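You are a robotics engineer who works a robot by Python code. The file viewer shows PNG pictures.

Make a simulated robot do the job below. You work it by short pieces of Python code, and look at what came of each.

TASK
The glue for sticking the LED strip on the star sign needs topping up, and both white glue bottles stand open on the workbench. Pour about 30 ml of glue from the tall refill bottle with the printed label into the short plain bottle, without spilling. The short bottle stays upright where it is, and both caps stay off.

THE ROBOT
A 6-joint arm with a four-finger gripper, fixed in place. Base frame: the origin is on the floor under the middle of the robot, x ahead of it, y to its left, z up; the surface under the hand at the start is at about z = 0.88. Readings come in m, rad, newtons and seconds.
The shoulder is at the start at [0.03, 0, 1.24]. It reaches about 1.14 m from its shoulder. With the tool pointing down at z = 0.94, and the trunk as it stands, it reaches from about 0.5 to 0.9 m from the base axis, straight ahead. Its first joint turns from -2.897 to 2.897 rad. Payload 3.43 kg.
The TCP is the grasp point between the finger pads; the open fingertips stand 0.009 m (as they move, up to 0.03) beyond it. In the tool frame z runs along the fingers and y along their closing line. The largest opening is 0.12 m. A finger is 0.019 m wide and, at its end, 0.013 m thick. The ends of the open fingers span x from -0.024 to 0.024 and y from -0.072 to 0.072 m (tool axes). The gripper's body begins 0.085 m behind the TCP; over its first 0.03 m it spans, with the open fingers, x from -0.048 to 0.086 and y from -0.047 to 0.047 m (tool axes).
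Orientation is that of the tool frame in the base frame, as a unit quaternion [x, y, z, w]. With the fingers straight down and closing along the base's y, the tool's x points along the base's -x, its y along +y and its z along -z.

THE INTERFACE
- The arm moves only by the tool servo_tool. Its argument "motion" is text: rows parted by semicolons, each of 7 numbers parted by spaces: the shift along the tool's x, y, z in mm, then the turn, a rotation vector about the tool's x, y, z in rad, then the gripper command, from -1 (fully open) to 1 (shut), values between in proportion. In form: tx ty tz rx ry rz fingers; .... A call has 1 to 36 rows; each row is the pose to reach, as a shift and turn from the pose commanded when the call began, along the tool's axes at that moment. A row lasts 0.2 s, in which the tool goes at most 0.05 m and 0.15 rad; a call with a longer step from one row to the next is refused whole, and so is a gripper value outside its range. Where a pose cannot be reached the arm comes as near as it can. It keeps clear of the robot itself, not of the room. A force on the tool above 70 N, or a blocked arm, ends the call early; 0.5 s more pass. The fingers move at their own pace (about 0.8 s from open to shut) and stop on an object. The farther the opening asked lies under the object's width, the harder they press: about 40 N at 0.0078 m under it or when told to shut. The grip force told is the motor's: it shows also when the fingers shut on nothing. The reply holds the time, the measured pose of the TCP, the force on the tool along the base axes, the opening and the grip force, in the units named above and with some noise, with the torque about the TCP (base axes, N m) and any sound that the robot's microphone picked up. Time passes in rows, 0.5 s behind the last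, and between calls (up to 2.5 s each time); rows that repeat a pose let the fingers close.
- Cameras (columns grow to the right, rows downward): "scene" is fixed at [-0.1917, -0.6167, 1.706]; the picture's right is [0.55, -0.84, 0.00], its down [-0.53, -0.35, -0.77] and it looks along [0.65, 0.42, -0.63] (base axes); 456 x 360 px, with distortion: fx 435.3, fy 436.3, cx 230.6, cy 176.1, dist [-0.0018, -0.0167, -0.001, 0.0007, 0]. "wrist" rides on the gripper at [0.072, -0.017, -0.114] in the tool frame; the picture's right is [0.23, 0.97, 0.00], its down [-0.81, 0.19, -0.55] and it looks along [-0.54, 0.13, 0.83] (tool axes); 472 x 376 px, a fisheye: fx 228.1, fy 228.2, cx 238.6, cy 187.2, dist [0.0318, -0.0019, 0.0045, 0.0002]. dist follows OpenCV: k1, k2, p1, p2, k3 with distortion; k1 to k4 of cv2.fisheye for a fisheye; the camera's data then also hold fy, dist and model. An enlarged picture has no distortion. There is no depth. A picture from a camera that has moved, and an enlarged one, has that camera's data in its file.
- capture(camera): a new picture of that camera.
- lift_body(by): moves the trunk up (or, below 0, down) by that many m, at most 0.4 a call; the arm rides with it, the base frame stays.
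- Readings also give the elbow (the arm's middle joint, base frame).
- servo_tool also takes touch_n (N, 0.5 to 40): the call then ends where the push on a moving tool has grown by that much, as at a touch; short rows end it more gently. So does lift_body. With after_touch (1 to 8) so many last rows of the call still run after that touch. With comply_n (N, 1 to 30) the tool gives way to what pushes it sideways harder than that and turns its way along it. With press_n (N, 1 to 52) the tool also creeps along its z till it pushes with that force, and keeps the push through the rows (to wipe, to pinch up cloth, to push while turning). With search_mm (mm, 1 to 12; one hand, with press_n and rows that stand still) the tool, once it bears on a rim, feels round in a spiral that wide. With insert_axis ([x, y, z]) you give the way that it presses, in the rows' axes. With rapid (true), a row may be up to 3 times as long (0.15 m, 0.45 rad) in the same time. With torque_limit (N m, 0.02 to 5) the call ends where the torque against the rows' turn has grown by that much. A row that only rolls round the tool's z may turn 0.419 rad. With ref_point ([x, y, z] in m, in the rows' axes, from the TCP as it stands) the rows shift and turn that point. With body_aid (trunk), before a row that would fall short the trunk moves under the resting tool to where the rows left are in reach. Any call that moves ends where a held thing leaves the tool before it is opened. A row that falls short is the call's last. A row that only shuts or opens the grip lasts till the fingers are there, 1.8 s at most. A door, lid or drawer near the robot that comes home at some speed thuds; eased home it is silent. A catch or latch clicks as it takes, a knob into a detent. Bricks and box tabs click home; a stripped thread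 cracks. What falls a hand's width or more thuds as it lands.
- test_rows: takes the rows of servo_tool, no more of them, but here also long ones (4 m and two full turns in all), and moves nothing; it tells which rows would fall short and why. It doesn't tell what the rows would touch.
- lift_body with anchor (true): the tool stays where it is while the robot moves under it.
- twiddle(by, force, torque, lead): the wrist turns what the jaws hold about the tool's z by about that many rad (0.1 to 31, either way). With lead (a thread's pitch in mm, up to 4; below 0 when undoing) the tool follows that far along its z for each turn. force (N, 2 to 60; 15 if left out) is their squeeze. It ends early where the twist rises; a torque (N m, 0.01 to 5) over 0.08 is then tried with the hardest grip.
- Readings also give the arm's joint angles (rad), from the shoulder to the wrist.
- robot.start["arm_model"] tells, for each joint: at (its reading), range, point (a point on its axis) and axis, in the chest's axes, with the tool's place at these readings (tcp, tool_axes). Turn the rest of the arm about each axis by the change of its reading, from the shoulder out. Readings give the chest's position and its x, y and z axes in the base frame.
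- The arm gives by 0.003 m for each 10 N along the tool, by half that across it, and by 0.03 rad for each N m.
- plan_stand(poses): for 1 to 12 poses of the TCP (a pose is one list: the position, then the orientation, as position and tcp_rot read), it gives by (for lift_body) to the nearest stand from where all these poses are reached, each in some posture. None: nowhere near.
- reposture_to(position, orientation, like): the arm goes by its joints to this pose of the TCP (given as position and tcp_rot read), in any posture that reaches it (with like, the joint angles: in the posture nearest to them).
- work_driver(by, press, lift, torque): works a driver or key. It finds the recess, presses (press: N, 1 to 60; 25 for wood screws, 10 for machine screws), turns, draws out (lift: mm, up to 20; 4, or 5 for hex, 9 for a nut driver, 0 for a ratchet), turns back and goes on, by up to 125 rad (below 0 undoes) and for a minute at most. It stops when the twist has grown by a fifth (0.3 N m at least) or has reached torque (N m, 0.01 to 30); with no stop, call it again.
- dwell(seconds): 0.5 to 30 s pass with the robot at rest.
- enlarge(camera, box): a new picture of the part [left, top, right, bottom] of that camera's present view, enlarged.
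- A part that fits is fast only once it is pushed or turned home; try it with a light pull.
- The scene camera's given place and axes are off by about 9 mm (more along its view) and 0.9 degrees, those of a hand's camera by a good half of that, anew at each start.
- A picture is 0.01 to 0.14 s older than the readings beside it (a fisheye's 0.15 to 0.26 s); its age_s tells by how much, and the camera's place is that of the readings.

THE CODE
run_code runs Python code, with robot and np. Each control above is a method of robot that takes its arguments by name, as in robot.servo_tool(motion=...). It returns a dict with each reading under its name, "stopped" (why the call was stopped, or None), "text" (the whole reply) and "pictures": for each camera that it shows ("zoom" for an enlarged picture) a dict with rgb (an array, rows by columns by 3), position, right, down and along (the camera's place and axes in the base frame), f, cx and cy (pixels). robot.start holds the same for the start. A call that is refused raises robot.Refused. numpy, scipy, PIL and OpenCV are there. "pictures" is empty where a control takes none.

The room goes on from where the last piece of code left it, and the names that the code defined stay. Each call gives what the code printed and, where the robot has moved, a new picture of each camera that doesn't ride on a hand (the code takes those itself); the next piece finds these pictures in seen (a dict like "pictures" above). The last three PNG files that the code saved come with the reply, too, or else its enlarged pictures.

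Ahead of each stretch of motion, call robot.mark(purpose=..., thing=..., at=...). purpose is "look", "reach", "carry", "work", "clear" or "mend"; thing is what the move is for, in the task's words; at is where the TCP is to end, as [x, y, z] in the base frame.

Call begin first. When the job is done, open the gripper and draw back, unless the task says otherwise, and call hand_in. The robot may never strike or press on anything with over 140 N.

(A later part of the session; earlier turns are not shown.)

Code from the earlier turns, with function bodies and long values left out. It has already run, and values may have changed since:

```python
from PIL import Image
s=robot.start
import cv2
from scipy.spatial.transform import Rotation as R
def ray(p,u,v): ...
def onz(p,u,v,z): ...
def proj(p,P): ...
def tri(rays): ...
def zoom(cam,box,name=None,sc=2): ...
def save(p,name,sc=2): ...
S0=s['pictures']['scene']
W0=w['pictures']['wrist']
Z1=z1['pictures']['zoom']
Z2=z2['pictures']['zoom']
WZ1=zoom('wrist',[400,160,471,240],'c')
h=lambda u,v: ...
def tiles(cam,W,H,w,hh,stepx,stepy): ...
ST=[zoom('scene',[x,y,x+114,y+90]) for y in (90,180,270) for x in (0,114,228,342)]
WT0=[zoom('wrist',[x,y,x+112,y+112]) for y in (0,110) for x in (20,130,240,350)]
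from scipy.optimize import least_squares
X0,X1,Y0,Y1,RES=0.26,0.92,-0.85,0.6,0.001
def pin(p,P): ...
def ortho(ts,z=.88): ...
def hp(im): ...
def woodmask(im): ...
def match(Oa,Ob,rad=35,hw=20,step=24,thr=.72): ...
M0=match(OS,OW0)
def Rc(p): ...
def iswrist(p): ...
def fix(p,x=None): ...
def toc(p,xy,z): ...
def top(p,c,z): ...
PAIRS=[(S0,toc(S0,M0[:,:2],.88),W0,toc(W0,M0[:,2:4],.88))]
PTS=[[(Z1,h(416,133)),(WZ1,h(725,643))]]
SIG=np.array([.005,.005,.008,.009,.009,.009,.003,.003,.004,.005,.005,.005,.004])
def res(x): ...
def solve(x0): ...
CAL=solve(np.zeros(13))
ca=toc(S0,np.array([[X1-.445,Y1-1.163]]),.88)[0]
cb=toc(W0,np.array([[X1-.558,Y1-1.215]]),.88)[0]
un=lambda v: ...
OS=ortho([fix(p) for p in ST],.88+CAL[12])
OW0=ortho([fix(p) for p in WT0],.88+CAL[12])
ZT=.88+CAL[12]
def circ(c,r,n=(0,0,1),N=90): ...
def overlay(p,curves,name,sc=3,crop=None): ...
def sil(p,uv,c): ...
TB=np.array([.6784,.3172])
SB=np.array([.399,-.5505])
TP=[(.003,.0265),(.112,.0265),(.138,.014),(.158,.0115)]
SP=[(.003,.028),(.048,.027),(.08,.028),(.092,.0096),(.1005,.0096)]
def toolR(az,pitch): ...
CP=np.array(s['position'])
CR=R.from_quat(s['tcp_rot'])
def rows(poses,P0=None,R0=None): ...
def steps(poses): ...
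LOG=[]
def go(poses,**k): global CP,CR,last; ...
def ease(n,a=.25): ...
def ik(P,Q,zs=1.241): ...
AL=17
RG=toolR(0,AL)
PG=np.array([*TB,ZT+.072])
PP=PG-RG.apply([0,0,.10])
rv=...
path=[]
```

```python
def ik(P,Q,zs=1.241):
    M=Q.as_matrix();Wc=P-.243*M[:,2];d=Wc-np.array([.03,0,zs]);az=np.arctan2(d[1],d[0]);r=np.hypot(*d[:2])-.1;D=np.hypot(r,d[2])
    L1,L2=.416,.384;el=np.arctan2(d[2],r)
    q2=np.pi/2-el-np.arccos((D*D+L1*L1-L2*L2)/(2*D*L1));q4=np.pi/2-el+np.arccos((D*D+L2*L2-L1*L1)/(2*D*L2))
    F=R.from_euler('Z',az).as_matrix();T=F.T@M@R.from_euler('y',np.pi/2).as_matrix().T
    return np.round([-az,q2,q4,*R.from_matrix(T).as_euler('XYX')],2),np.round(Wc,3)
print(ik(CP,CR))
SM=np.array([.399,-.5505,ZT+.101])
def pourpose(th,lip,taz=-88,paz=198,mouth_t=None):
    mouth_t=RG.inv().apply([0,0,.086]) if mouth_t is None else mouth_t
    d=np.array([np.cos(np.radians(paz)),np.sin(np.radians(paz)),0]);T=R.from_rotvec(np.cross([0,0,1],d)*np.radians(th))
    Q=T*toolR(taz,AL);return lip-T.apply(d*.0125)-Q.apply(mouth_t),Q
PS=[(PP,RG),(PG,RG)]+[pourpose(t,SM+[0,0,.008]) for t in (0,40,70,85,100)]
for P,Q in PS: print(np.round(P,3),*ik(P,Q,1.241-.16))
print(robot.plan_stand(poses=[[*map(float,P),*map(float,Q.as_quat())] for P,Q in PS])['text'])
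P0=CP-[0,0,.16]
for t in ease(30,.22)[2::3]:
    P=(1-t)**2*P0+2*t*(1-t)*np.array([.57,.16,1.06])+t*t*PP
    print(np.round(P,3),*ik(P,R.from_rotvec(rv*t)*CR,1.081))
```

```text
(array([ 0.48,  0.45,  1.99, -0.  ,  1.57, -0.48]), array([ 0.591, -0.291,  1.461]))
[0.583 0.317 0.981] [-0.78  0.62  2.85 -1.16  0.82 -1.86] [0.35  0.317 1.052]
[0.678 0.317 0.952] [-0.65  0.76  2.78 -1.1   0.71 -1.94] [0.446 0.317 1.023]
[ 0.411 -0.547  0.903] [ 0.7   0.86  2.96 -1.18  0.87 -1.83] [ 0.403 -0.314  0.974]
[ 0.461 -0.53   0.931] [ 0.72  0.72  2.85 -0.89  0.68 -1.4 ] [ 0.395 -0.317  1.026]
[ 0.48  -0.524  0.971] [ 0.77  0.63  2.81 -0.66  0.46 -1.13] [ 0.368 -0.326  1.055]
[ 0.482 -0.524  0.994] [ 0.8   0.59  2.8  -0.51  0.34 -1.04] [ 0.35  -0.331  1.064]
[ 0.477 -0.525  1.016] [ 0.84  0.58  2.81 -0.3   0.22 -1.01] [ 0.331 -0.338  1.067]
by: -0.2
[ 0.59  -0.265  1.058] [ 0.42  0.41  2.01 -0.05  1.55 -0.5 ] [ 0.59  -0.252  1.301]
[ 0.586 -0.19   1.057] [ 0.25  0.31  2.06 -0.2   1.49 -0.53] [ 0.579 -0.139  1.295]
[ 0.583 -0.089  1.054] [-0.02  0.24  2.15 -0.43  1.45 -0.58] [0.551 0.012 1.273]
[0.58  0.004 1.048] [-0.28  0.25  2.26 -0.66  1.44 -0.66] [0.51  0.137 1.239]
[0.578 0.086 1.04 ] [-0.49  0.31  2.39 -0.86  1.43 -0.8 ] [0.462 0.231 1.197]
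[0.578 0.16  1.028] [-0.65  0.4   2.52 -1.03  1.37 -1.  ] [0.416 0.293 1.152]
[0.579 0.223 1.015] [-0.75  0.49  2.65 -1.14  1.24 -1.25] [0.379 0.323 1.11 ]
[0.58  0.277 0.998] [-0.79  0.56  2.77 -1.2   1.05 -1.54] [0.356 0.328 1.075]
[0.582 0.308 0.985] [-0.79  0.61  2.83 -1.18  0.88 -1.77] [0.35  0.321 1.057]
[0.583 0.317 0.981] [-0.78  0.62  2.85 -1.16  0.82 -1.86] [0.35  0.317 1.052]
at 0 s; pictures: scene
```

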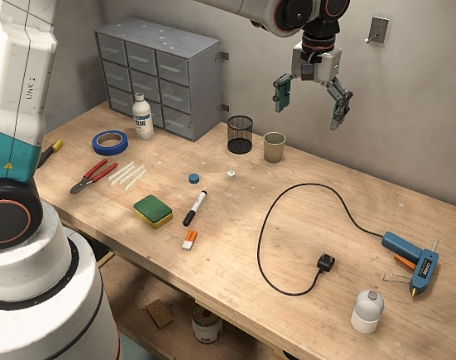

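```python
robot.mark(purpose='reach',thing='tall refill bottle',at=[float(v) for v in PG])
r=robot.lift_body(by=-.17);print(r['text'])
CP=np.array(r['position'])
path=[]
for t in ease(30,.22):
    P=(1-t)**2*CP+2*t*(1-t)*np.array([.565,.16,1.06])+t*t*PP
    path.append((P,R.from_rotvec(rv*t)*CR,-1))
tr=robot.test_rows(motion=rows(path+[(PG,RG,-1)]));print(tr)
if 'fall short:' not in tr['text']:
    print(go(path)['text'],PP,RG.as_quat())
    F0=robot.dwell(seconds=1.5);print(F0['text'])
    W1=robot.capture(camera='wrist')['pictures']['wrist'];save(W1,'a')
```

```text
clock: 2.7
position: [0.5889, -0.2917, 1.0482]
tcp_rot: [0.0, 1.0, 0.001, -0.001]
ft_force: [-0.9, 0.0, 0.0]
moment: [0.0, -0.03, -0.01]
width: 0.1198
gripper_force: 0.1
joint angles: [0.483, 0.436, 0.0, 1.981, 0.0, 1.571, -0.482]
elbow: [0.1834, -0.0807, 1.4471]
trunk travel left (down, up): [-0.057, 0.483]
chest position: [0.0028, -0.001, 1.0697]
chest axes: [[1.0, 0.0, -0.0028], [0.0, 1.0, 0.0007], [0.0028, -0.0007, 1.0]]
{'stopped': None, 'text': 'every row is in reach', 'every row is in reach': '', 'pictures': {}}
clock: 9.6
position: [0.5818, 0.3151, 0.9824]
tcp_rot: [0.804, 0.0, 0.595, 0.002]
ft_force: [0.1, 0.8, 0.2]
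moment: [-0.02, 0.0, 0.03]
width: 0.1198
gripper_force: 0.0
joint angles: [-0.782, 0.574, 0.0, 2.819, -1.168, 0.829, -1.854]
elbow: [0.1901, 0.1575, 1.4209]
joints allow a turn about the tool's z of: [4.712, -1.047]
trunk travel left (down, up): [-0.057, 0.483]
chest position: [0.0018, 0.0027, 1.0697]
chest axes: [[1.0, 0.0, -0.0021], [0.0, 1.0, -0.0021], [0.0021, 0.0021, 1.0]] [0.58276952 0.3172     0.98078398] [0.80385686 0.         0.59482279 0.        ]
clock: 11.1
position: [0.582, 0.3152, 0.9823]
tcp_rot: [0.804, 0.0, 0.595, 0.003]
ft_force: [0.1, -0.2, -0.3]
mean force: [-0.02, 0.15, -0.06]
moment: [0.01, 0.0, 0.02]
width: 0.1198
gripper_force: 0.0
joint angles: [-0.782, 0.576, 0.0, 2.819, -1.168, 0.829, -1.854]
elbow: [0.1899, 0.1619, 1.4215]
trunk travel left (down, up): [-0.057, 0.483]
chest position: [0.0019, 0.0027, 1.0697]
chest axes: [[1.0, 0.0, -0.0022], [0.0, 1.0, -0.0022], [0.0022, 0.0022, 1.0]]
at 11 s; pictures: scene, a.png
```

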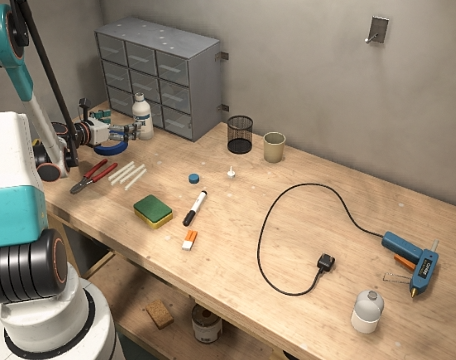

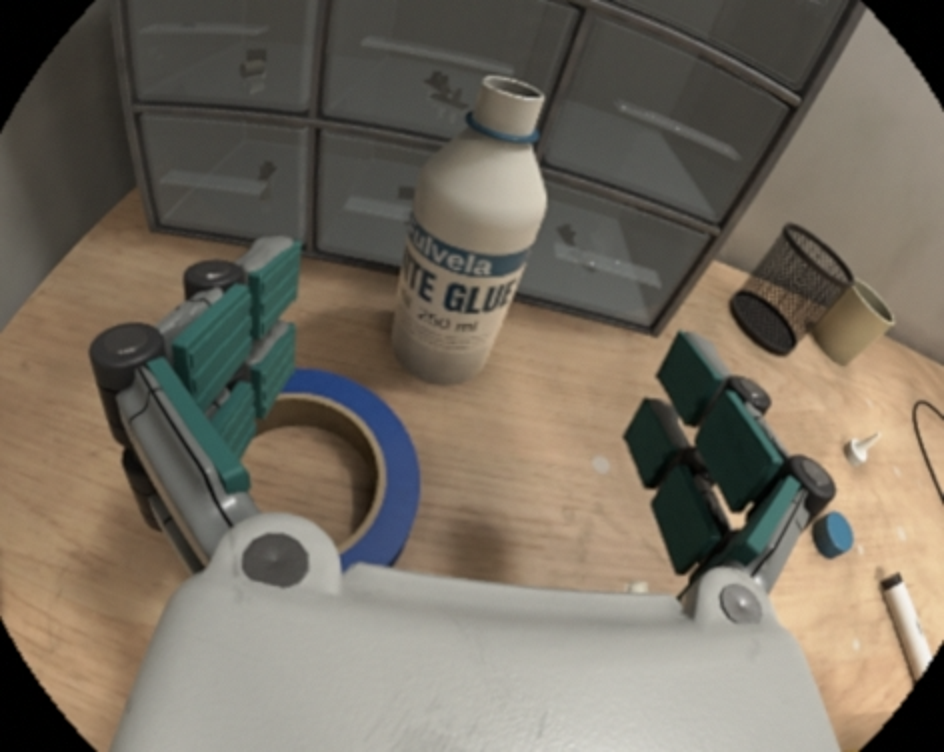

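```python
WT1=[zoom('wrist',[x,y,x+100,y+100]) for y in (120,200) for x in (10,100,190,280,365)]
def addpair(Wp,WT,thr=.7):
    z=.88+CAL[12]
    Oa=ortho([fix(p) for p in ST],z);Ob=ortho([fix(p) for p in WT],z)
    M=match(Oa,Ob,rad=12,step=16,thr=thr);print(len(M),np.median(M[:,2:4]-M[:,:2],0))
    PAIRS.append((S0,toc(fix(S0),M[:,:2],z),Wp,toc(fix(Wp),M[:,2:4],z)))
    return Oa,Ob
print([np.round(p['position'],4) for p in WT1[:4]],[np.round(p['along'],4) for p in WT1[:4]])
Oa,Ob=addpair(WT1[0],WT1)
WM1=zoom('wrist',[215,15,295,95])
overlay(WM1,[circ([.67843,.31725,1.03733],.0125)],'b',sc=2)
Image.fromarray(Oa//2+Ob//2).save('a.png')
A=zoom('scene',[30,80,180,200],'c')
```

```text
[array([0.4939, 0.3345, 1.0838]), array([0.4939, 0.3345, 1.0838]), array([0.4939, 0.3345, 1.0838]), array([0.4939, 0.3345, 1.0838])] [array([ 0.6403, -0.1347, -0.7563]), array([ 0.6403, -0.1347, -0.7563]), array([ 0.6403, -0.1347, -0.7563]), array([ 0.6403, -0.1347, -0.7563])]
164 [-0.00074579  0.00877175]
at 11 s; pictures: b.png, a.png, c.png
```

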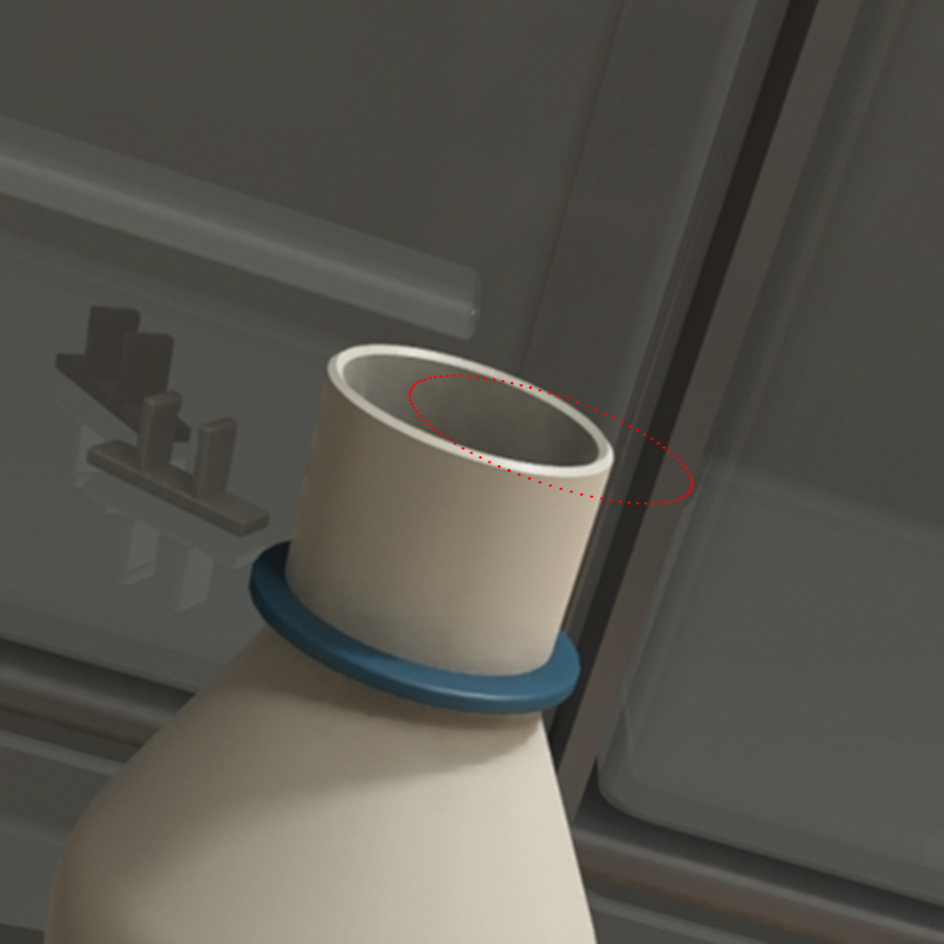

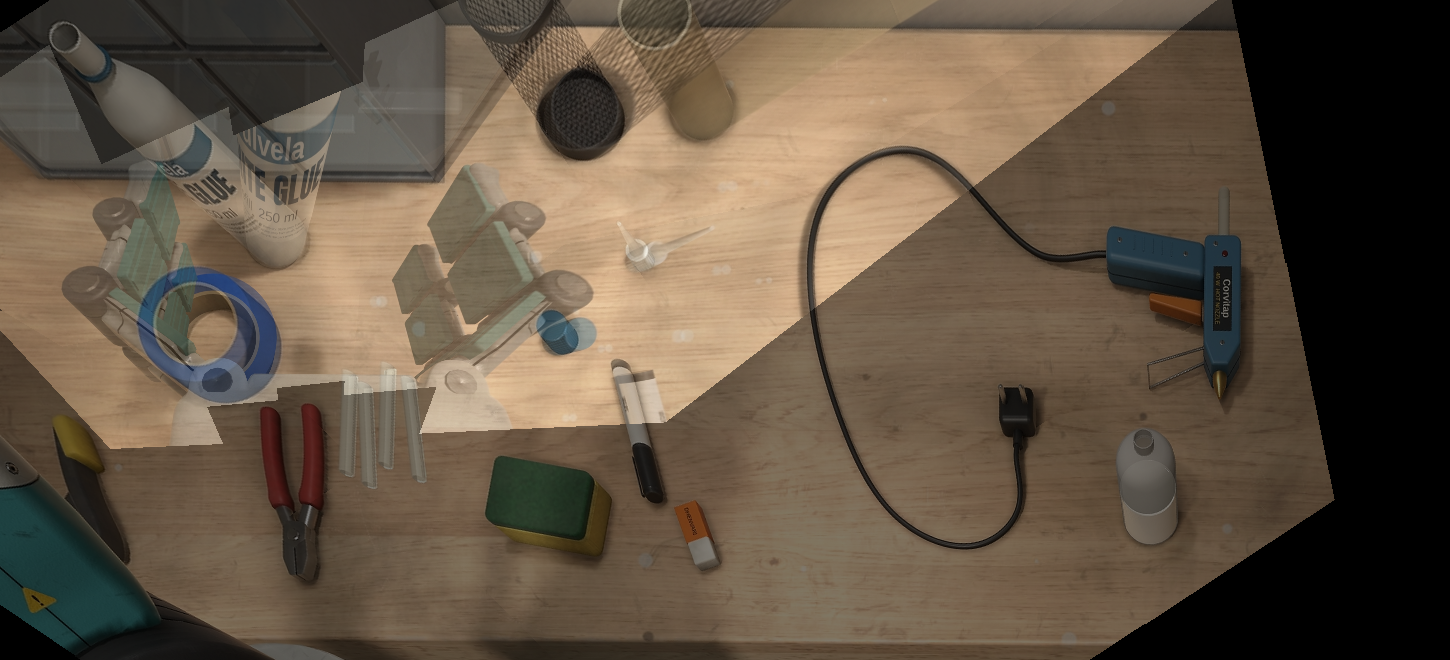

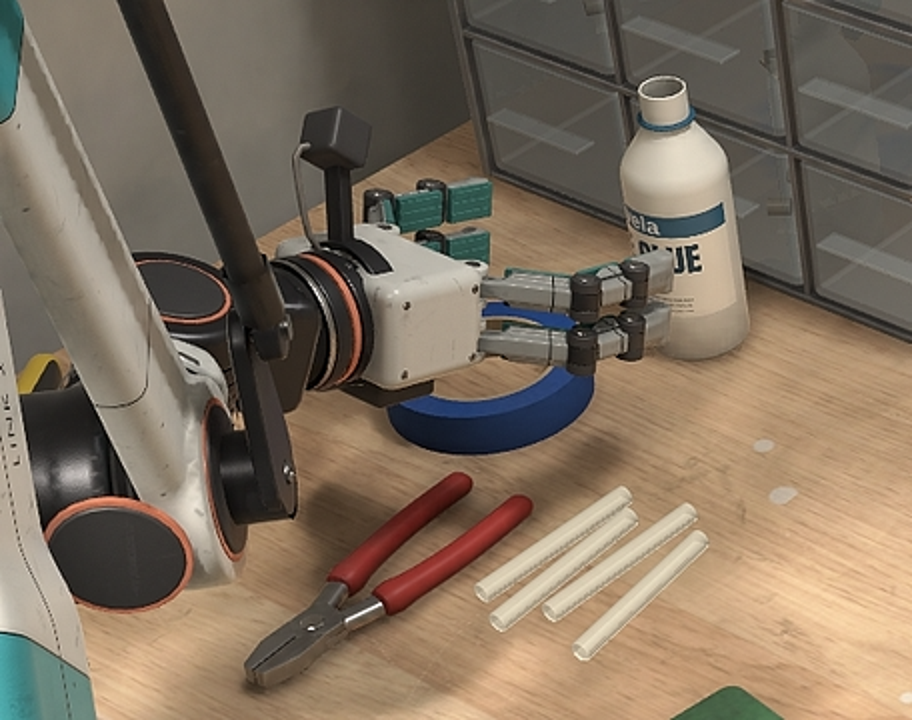

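```python
PTS[0].append((WM1,h(470,410)))
CAL=solve(CAL)
PAIRS.pop();Oa,Ob=addpair(WT1[0],WT1);CAL=solve(CAL)
def shortmouth(): return tri([(fix(S0)['position'],un(Rc(fix(S0))@ca)),(fix(W0)['position'],un(Rc(fix(W0))@cb))])
TM,e=tri([ray(fix(p),*uv) for p,uv in PTS[0]]);print(TM,e,shortmouth(),.88+CAL[12])
ZT=.88+CAL[12]
overlay(WM1,[circ(TM,.0125)],'b',sc=2)
Pm=np.array(F0['position']);Qm=R.from_quat(F0['tcp_rot'])
overlay(W1,[circ([*TM[:2],ZT+z],.029) for z in (.003,.072,.11)]+[Pm+Qm.apply([[x,y,z] for x in np.linspace(-.024,.024,13) for y in(-.06,.06) for z in (.009,)])],'a',sc=2)
```

```text
[-0.0075 -0.0053  0.0087  0.0058 -0.0084 -0.0039 -0.0009  0.0009  0.0003
 -0.0021  0.0072 -0.0085 -0.0001] 
 [0.0011 0.001  0.0027 0.0004 0.0004 0.0003 0.0005 0.0002 0.0028 0.0004
 0.0002 0.0003 0.0023] 0.1612770163154454
230 [-9.27558355e-05  3.15851197e-05]
[-0.0072 -0.0055  0.0086  0.0056 -0.0086 -0.0039 -0.0009  0.0011  0.0004
 -0.0019  0.0072 -0.0088 -0.0001] 
 [0.001  0.001  0.0026 0.0003 0.0003 0.0002 0.0005 0.0002 0.0028 0.0003
 0.0001 0.0003 0.0023] 0.16823855188301057
[0.67663967 0.32160854 1.03705779] [np.float64(0.0003511701279410749), np.float64(0.00027335747451270756), np.float64(0.00017179869716762937)] (array([ 0.40118389, -0.54856847,  0.98030541]), [np.float64(0.0002754669325403783), np.float64(0.0002754669325403781)]) 0.8799033617552939
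at 11 s; pictures: b.png, a.png
```

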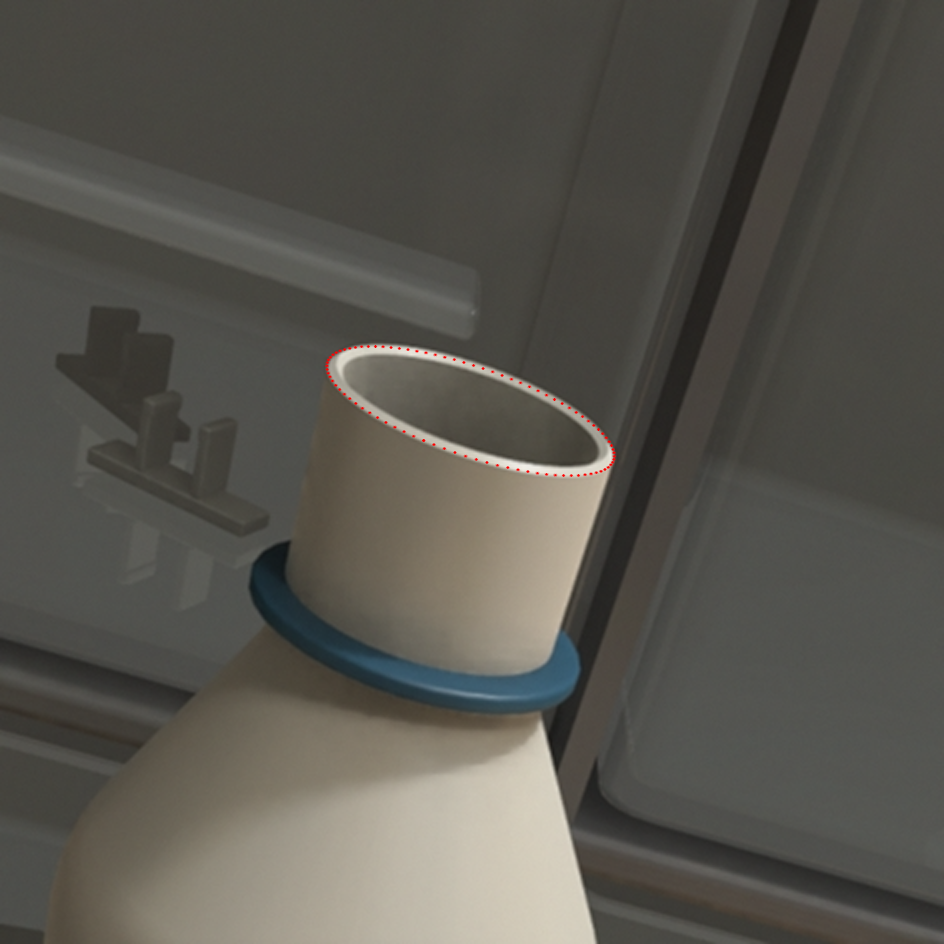

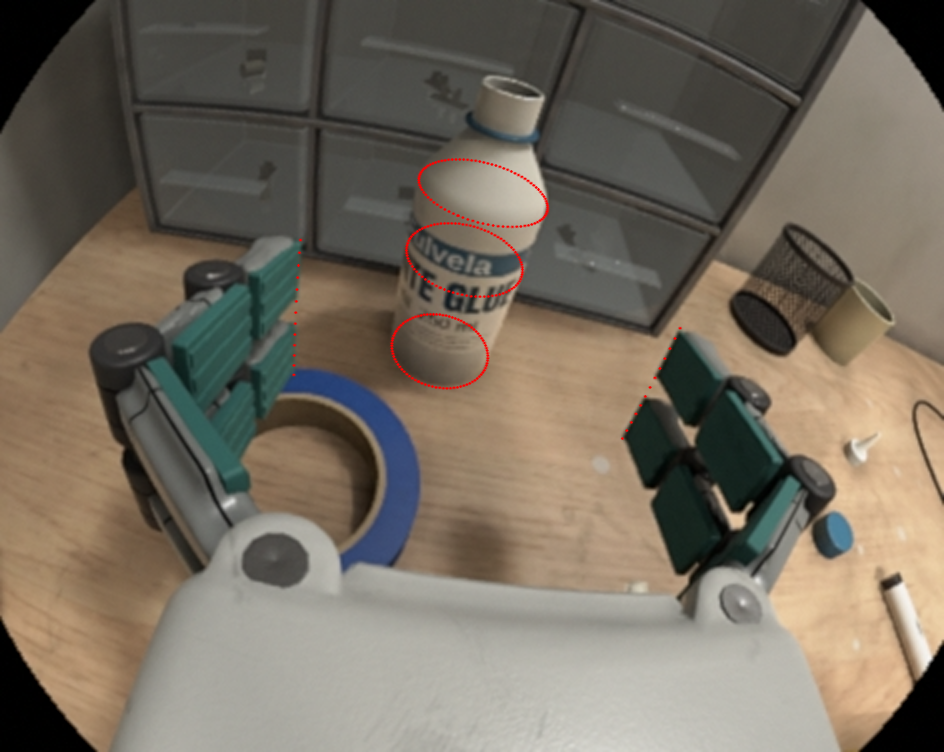

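```python
def sync(r):
    global CP,CR
    CP=np.array(r['position']);CR=R.from_quat(r['tcp_rot'])
sync(F0)
TB=TM[:2].copy();HT=TM[2]-ZT
PG=np.array([*TB,ZT+.072])-RG.apply([0,0,.014])
gw=lambda w:1-2*w/.12
G=gw(.0535)
path=[]
for t in ease(9,.35):
    P=CP+(PG-CP)*t;P[1]=CP[1]+(PG[1]-CP[1])*min(1,2*t)
    path.append((P,RG,gw(.12-.025*t)))
path+=[(PG,RG,gw(w)) for w in(.08,.068,.060,.0535,.0535,.0535)]
robot.mark(purpose='reach',thing='tall refill bottle',at=[float(v) for v in PG])
print(go(path)['text'],PG)
W2=robot.capture(camera='wrist')['pictures']['wrist'];save(W2,'a')
u,v=proj(fix(W2),TM)[0];print(u,v)
WM2=zoom('wrist',[u-50,max(0,v-45),u+50,max(0,v-45)+100])
overlay(WM2,[circ(TM,.0125)],'b',sc=2)
A=zoom('scene',[90,80,180,160],'c')
```

```text
clock: 15.4
position: [0.6646, 0.3245, 0.9564]
tcp_rot: [0.803, 0.0, 0.596, 0.0]
ft_force: [0.0, -1.9, 2.9]
mean force: [-0.24, -0.35, 1.31]
moment: [0.01, -0.02, 0.0]
width: 0.0574
gripper_force: 14.9
joint angles: [-0.679, 0.71, 0.0, 2.763, -1.122, 0.73, -1.915]
elbow: [0.2431, 0.1718, 1.3853]
joints allow a turn about the tool's z of: [4.887, -1.047]
trunk travel left (down, up): [-0.057, 0.483]
chest position: [0.0021, 0.0025, 1.0697]
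chest axes: [[1.0, 0.0, -0.0024], [0.0, 1.0, -0.002], [0.0024, 0.002, 1.0]] [0.66325141 0.32160854 0.95599657]
291.8964346804138 39.345595817762074
at 15 s; pictures: scene, a.png, b.png, c.png
```

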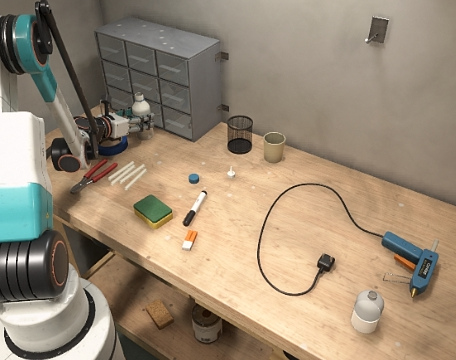

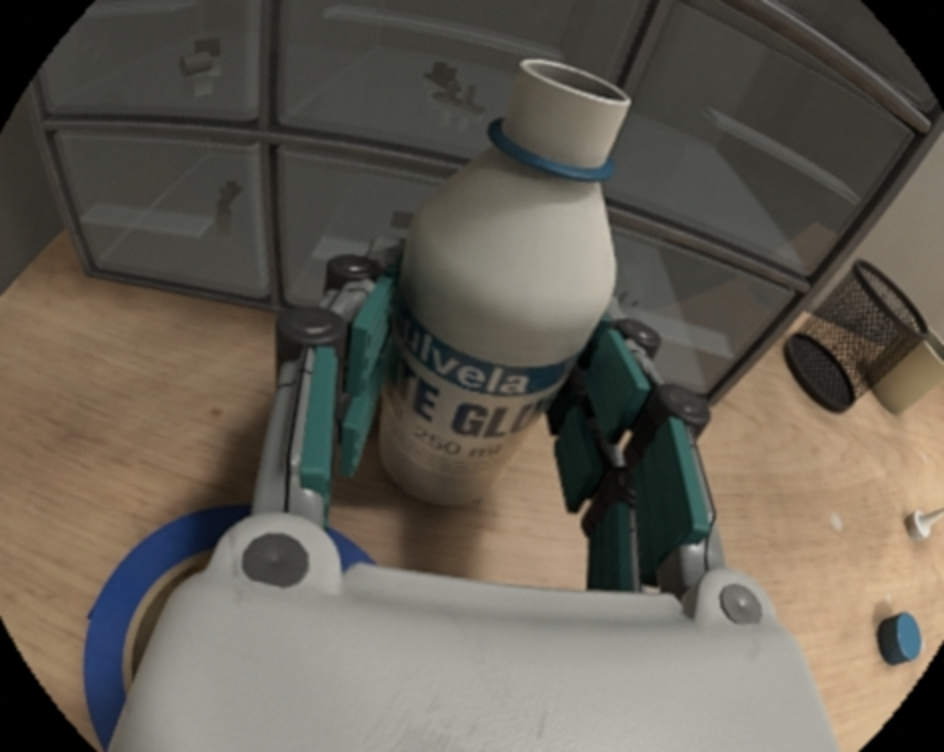

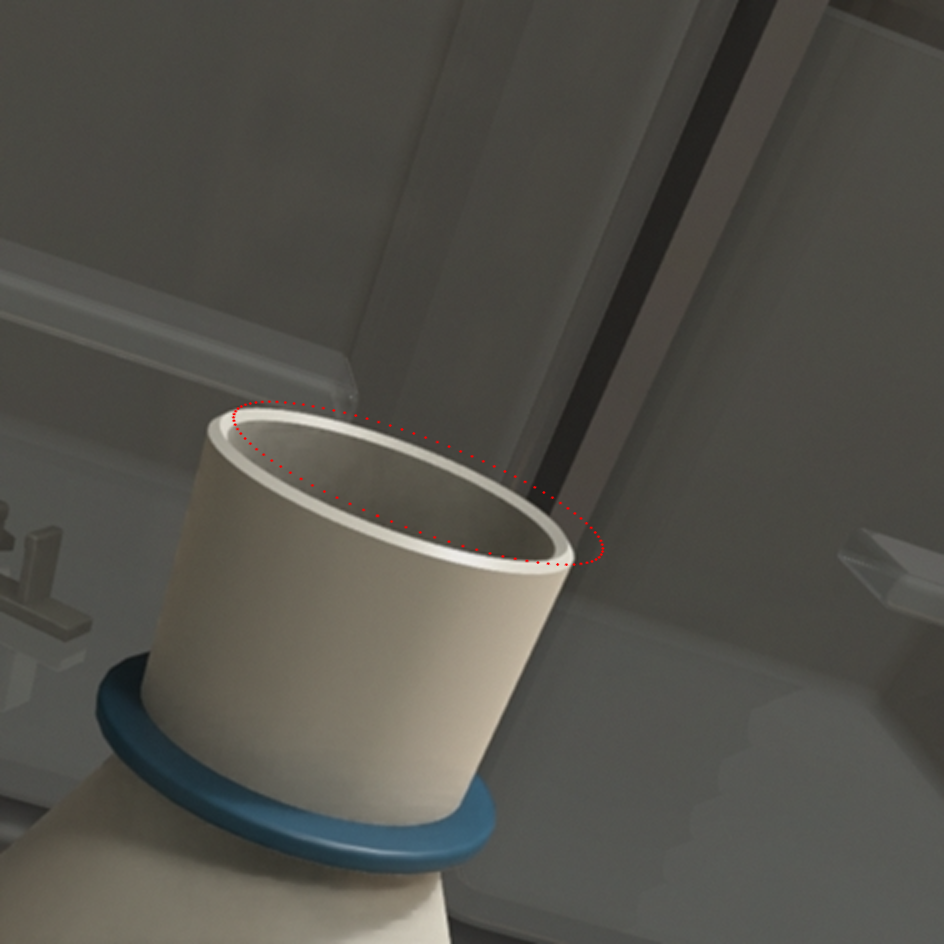

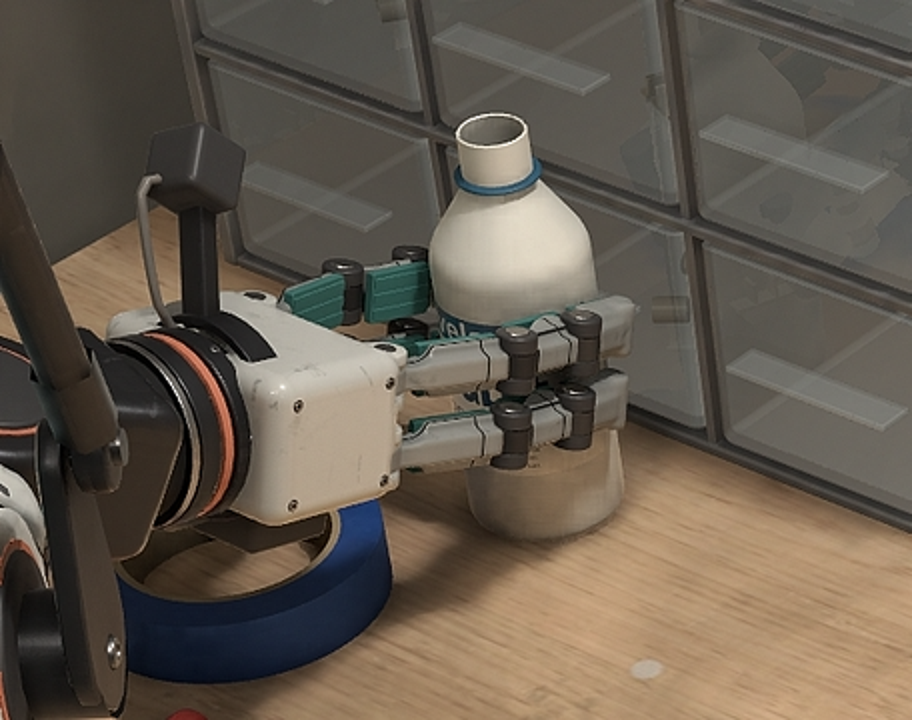

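```python
GR=last;PGc=CP.copy()
SM=shortmouth()[0]
tz=[0,.108,.116,.139,.1395,.143,.1435,.157];trr=[.029,.029,.0275,.0135,.0155,.0155,.0125,.0125]
sz=[0,.074,.082,.089,.0925,.093,.101];sr=[.027,.027,.024,.016,.0095,.0088,.0088]
def clear(th,back,up):
    t=np.radians(th);z=np.linspace(0,.157,300);r=np.interp(z,tz,trr);s_=.157-z
    A=np.c_[back+s_*np.sin(t)-(r-.0125)*np.cos(t),up-s_*np.cos(t)-(r-.0125)*np.sin(t)]
    z=np.linspace(0,.101,200);B=np.r_[np.c_[np.interp(z,sz,sr),z-.101],np.c_[np.linspace(-.009,.009,20),np.zeros(20)]]
    return round(1000*np.linalg.norm(A[:,None]-B,axis=2).min(),1)
def vol(th,head=0):
    t=np.radians(th);z=np.linspace(.0015,.157,400);r=np.interp(z,[0,.108,.116,.139,.157],[.028,.028,.0265,.0114,.0114])
    c=np.clip((-.0114+((.157-z)*np.cos(t)+head)/np.sin(t))/r,-1,1)
    return (r*r*(np.arccos(-c)+c*np.sqrt(1-c*c))).mean()*.1555*1e6
for th in (40,50,60,65,70,73,76,80,83,86,90,95):print(th,round(vol(th)),round(vol(th,.004)),round(vol(th,.008)),clear(th,.002,.007),clear(th,.002,.012),clear(th,.03,.035))
PAZ,TAZ=188,-100
DP=np.array([np.cos(np.radians(PAZ)),np.sin(np.radians(PAZ)),0]);LAT=np.cross([0,0,1],DP)
MT=RG.inv().apply(TM-PG);print(MT)
PE,QE=pourpose(40,SM-.03*DP+[0,0,.045],TAZ,PAZ,MT)
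from scipy.interpolate import BSpline
def bs(ctrl,k=3):
    n=len(ctrl);kn=np.r_[[0]*k,np.linspace(0,1,n-k+1),[1]*k];return BSpline(kn,np.array(ctrl,float),k)
def arc(sp,n,a=.2,wt=None):
    u=np.linspace(0,1,600);X=sp(u)*(1 if wt is None else wt);L=np.r_[0,np.cumsum(np.linalg.norm(np.diff(X,axis=0),axis=1))]
    return sp(np.interp(ease(n,a)*L[-1],L,u))
mk=lambda c,g:(c[:3],R.from_rotvec(LAT*np.radians(c[4]))*toolR(c[3],AL),g)
G=gw(.0505)
ctrl=[[*CP,0,0],[*(CP+[-.003,0,.04]),0,0],[.635,.305,1.035,-3,0],[.63,.1,1.04,-28,0],[.61,-.2,1.04,-65,0],[.55,-.45,1.03,-93,8],[PE[0]+.02,PE[1],PE[2]+.02,TAZ,25],[*PE,TAZ,40]]
path=[(CP,CR,G)]+[mk(c,G) for c in arc(bs(ctrl),35,.25,np.array([1,1,1,.001,.003]))]
print(steps(path))
for P,Q,g in path[::5]:print(np.round(P,3),*ik(P,Q,1.07))
ex=[(*pourpose(t,SM+[0,0,.008],TAZ,PAZ,MT),G) for t in (65,80,95)]
for P,Q,g in ex:print(np.round(P,3),*ik(P,Q,1.07))
print(robot.test_rows(motion=rows(path))['text'],robot.test_rows(motion=rows(path[::2]+ex))['text'])
SBOX=[330,280,406,340]
L0=[zoom('scene',SBOX) for i in range(3)];save(L0[0],'a')
```

```text
40 311 313 315 0.1 0.2 24.6
50 308 312 314 0.2 0.1 32.2
60 295 304 311 1.7 4.1 39.8
65 284 296 305 3.4 5.6 40.8
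70 266 282 295 4.2 6.8 40.8
73 250 270 286 4.7 7.6 40.8
76 228 252 273 5.1 8.3 40.8
80 186 215 243 5.7 9.2 40.8
83 152 182 212 6.1 9.9 40.8
86 118 147 178 6.5 10.6 40.8
90 74 102 132 7.0 11.5 40.8
95 28 51 77 7.0 12.0 40.8
[ 0.08143358  0.         -0.01089675]
(np.float64(0.03686446944925722), 0.08613776983589722)
[0.663 0.322 0.956] [-0.68  0.71  2.77 -1.12  0.73 -1.92] [0.431 0.322 1.027]
[0.652 0.31  1.005] [-0.68  0.58  2.67 -1.13  0.76 -1.9 ] [0.42  0.317 1.077]
[0.631 0.165 1.038] [-0.57  0.43  2.65 -1.2   0.95 -1.79] [0.413 0.245 1.109]
[ 0.621 -0.019  1.04 ] [-0.32  0.41  2.66 -1.24  1.09 -1.73] [0.45  0.138 1.111]
[ 0.602 -0.203  1.038] [-0.02  0.46  2.63 -1.25  1.16 -1.68] [0.501 0.007 1.107]
[ 0.564 -0.382  1.029] [ 0.29  0.55  2.57 -1.24  1.18 -1.56] [ 0.535 -0.152  1.101]
[ 0.514 -0.509  0.994] [ 0.53  0.63  2.55 -1.12  1.07 -1.32] [ 0.511 -0.285  1.088]
[ 0.493 -0.523  0.974] [ 0.6   0.63  2.62 -1.04  0.95 -1.17] [ 0.472 -0.303  1.074]
[ 0.479 -0.525  0.969] [ 0.68  0.6   2.71 -0.92  0.71 -0.88] [ 0.415 -0.311  1.064]
[ 0.481 -0.524  0.991] [ 0.71  0.56  2.71 -0.89  0.57 -0.68] [ 0.394 -0.314  1.074]
[ 0.478 -0.525  1.012] [ 0.75  0.53  2.73 -0.88  0.44 -0.46] [ 0.371 -0.317  1.077]
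every row is in reach every row is in reach
at 15 s; pictures: scene, a.png
```

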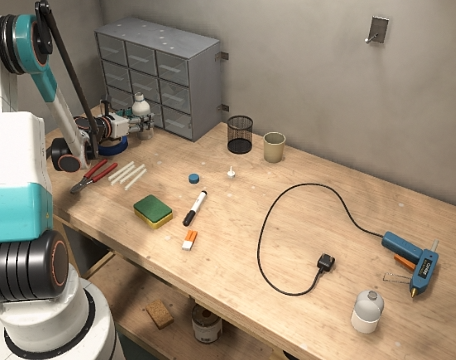

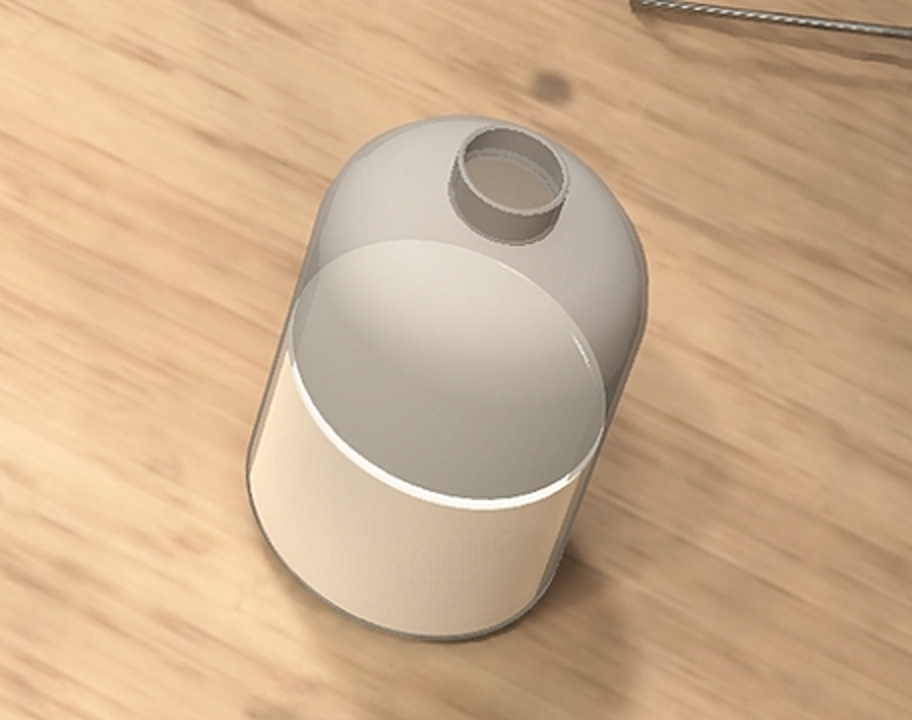

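```python
def tri_o(a,b):
    c1=toc(S0,np.array([[X1-a[1]/1e3,Y1-a[0]/1e3]]),.88)[0];c2=toc(W0,np.array([[X1-(b[1]-660)/1e3,Y1-b[0]/1e3]]),.88)[0]
    P,e=tri([(fix(S0)['position'],un(Rc(fix(S0))@c1)),(fix(W0)['position'],un(Rc(fix(W0))@c2))]);return np.round(P,3),round(e[0],4)
print('wire',tri_o((1168,370),(1160,1048)),tri_o((1170,394),(1150,1051)))
print('gun',tri_o((1245,260),(1245,939)),tri_o((1141,247),(1128,917)),'trigger',tri_o((1172,305),(1157,977)))
print('pin',tri_o((1037,392),(1031,1085)))
PE,QE=pourpose(48,SM-.025*DP+[0,0,.07],TAZ,PAZ,MT)
ctrl=[[*CP,0,0],[*(CP+[-.003,0,.04]),0,0],[.635,.305,1.035,-3,0],[.63,.1,1.04,-28,0],[.61,-.2,1.04,-65,0],[.55,-.45,1.035,-93,8],[PE[0]+.02,PE[1],PE[2]+.012,TAZ,28],[*PE,TAZ,48]]
path=[(CP,CR,G)]+[mk(c,G) for c in arc(bs(ctrl),35,.25,np.array([1,1,1,.001,.003]))]
AX=RG.inv().apply([0,0,1])
def lowpt(P,Q):
    C=circ(P+Q.apply(MT-AX*HT),.029,Q.apply(AX));return np.round(C[C[:,2].argmin()],3)
print(steps(path))
for P,Q,g in path[2::3]:print(np.round(P,3),lowpt(P,Q))
for t in (65,70,75,80):print(t,lowpt(*pourpose(t,SM+[0,0,.008],TAZ,PAZ,MT)))
```

```text
wire (array([ 0.536, -0.547,  0.904]), np.float64(0.0004)) (array([ 0.533, -0.548,  0.882]), np.float64(0.0007))
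gun (array([ 0.638, -0.621,  0.91 ]), np.float64(0.0002)) (array([ 0.662, -0.518,  0.898]), np.float64(0.0008)) trigger (array([ 0.606, -0.549,  0.896]), np.float64(0.0017))
pin (array([ 0.501, -0.422,  0.919]), np.float64(0.0013))
(np.float64(0.037202034184478226), 0.10668568610119876)
[0.662 0.321 0.965] [0.648 0.331 0.888]
[0.652 0.31  1.006] [0.638 0.319 0.93 ]
[0.636 0.236 1.033] [0.621 0.242 0.957]
[0.629 0.126 1.039] [0.614 0.129 0.963]
[0.624 0.014 1.04 ] [0.606 0.001 0.964]
[ 0.615 -0.097  1.04 ] [ 0.595 -0.112  0.963]
[ 0.601 -0.208  1.039] [ 0.58  -0.225  0.962]
[ 0.58  -0.317  1.037] [ 0.56  -0.334  0.959]
[ 0.552 -0.423  1.032] [ 0.539 -0.439  0.952]
[ 0.521 -0.501  1.022] [ 0.527 -0.514  0.94 ]
[ 0.501 -0.521  1.012] [ 0.529 -0.53   0.933]
[ 0.495 -0.523  1.008] [ 0.531 -0.531  0.933]
65 [ 0.535 -0.529  0.907]
70 [ 0.542 -0.529  0.919]
75 [ 0.547 -0.527  0.932]
80 [ 0.552 -0.528  0.945]
at 15 s; pictures: none, as the robot has not moved
```

```python
robot.mark(purpose='carry',thing='tall refill bottle',at=[float(v) for v in PE])
print(go(path)['text'],PE,QE.as_quat())
F1=robot.dwell(seconds=2);print(F1['text'])
W3=robot.capture(camera='wrist')['pictures']['wrist'];save(W3,'a')
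Pm=np.array(F1['position']);Qm=R.from_quat(F1['tcp_rot'])
print(proj(fix(W3),[Pm+Qm.apply(MT),SM]),proj(fix(S0),[Pm+Qm.apply(MT),SM]))
A=zoom('scene',[330,245,440,340]);overlay(A,[circ(Pm+Qm.apply(MT),.0125,Qm.apply(AX),40),circ(SM,.0087,N=30)],'b',sc=2)
```

```text
clock: 23.9
position: [0.4974, -0.5209, 1.005]
tcp_rot: [-0.345, 0.769, -0.521, -0.137]
ft_force: [-0.1, 0.6, -0.4]
moment: [0.02, 0.06, 0.04]
width: 0.0574
gripper_force: 31.0
joint angles: [0.613, 0.532, 0.0, 2.555, -0.998, 0.88, -1.066]
elbow: [0.2023, -0.122, 1.4292]
joints allow a turn about the tool's z of: [4.014, -1.92]
trunk travel left (down, up): [-0.057, 0.483]
chest position: [0.0026, -0.0009, 1.0699]
chest axes: [[1.0, 0.0, -0.0025], [0.0, 1.0, 0.0011], [0.0025, -0.0011, 1.0]] [ 0.49484659 -0.5225469   1.00842871] [-0.3438307   0.76772579 -0.52255064 -0.13899061]
clock: 25.9
position: [0.4974, -0.5211, 1.0049]
tcp_rot: [-0.345, 0.769, -0.521, -0.137]
ft_force: [-0.5, -0.3, -2.4]
mean force: [0.01, -0.19, -1.89]
moment: [0.0, 0.08, 0.01]
width: 0.0574
gripper_force: 31.0
joint angles: [0.613, 0.532, 0.0, 2.553, -0.998, 0.88, -1.066]
elbow: [0.2023, -0.122, 1.4292]
trunk travel left (down, up): [-0.057, 0.483]
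chest position: [0.0026, -0.001, 1.0699]
chest axes: [[1.0, 0.0, -0.0026], [0.0, 1.0, 0.0012], [0.0026, -0.0012, 1.0]]
[[281.65244559  40.08906028]
 [372.94498428 107.18179497]] [[384.30606749 256.51039921]
 [372.77998867 294.59126495]]
at 26 s; pictures: scene, a.png, b.png
```

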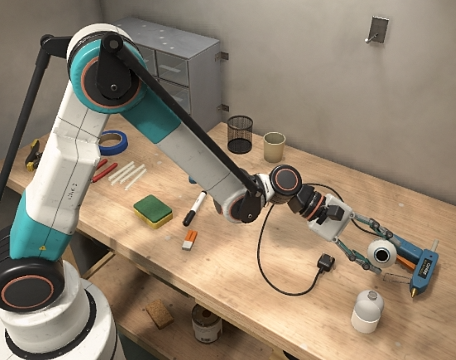

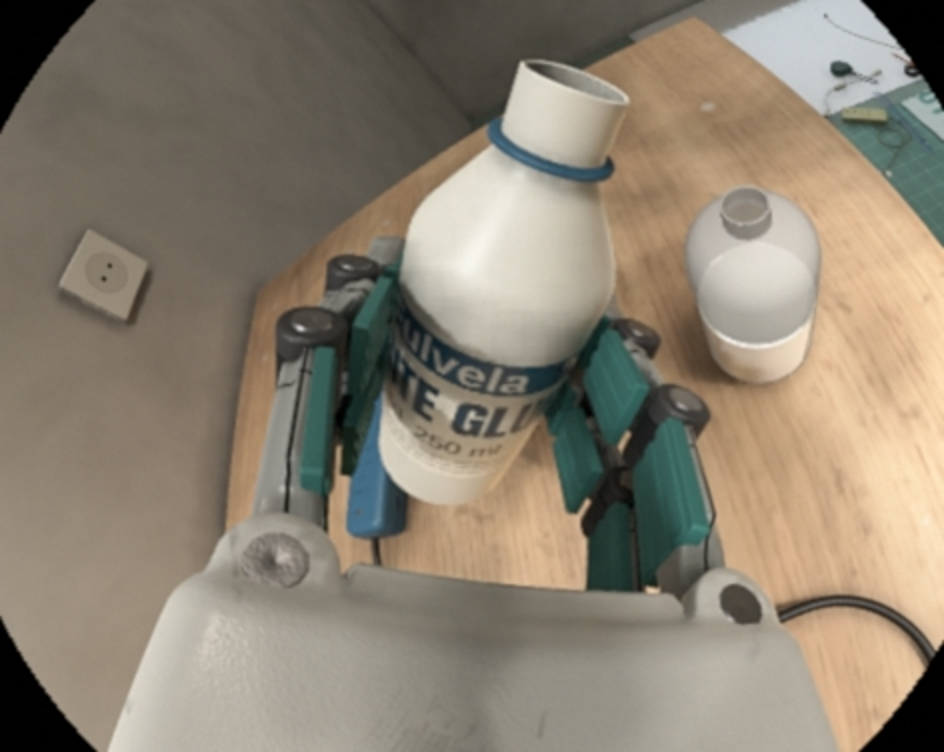

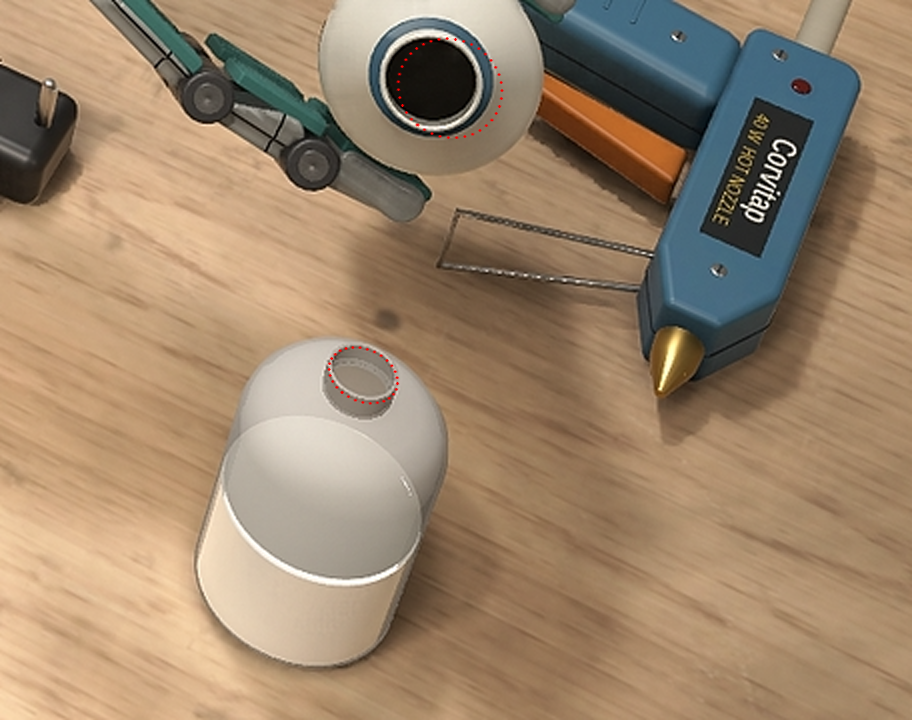

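```python
WT3=[zoom('wrist',b) for b in ([360,180,470,290],[300,30,420,150],[100,130,200,260],[390,100,470,200])]
Oa,Ob=addpair(WT3[0],WT3)
WS3=zoom('wrist',[333,70,413,150],'a')
WM3=zoom('wrist',[246,5,326,85],'b')
SM3=zoom('scene',[340,244,416,304],'c')
WB3=zoom('wrist',[325,85,435,195])
```

```text
20 [-0.00230364 -0.00397888]
at 26 s; pictures: a.png, b.png, c.png
```

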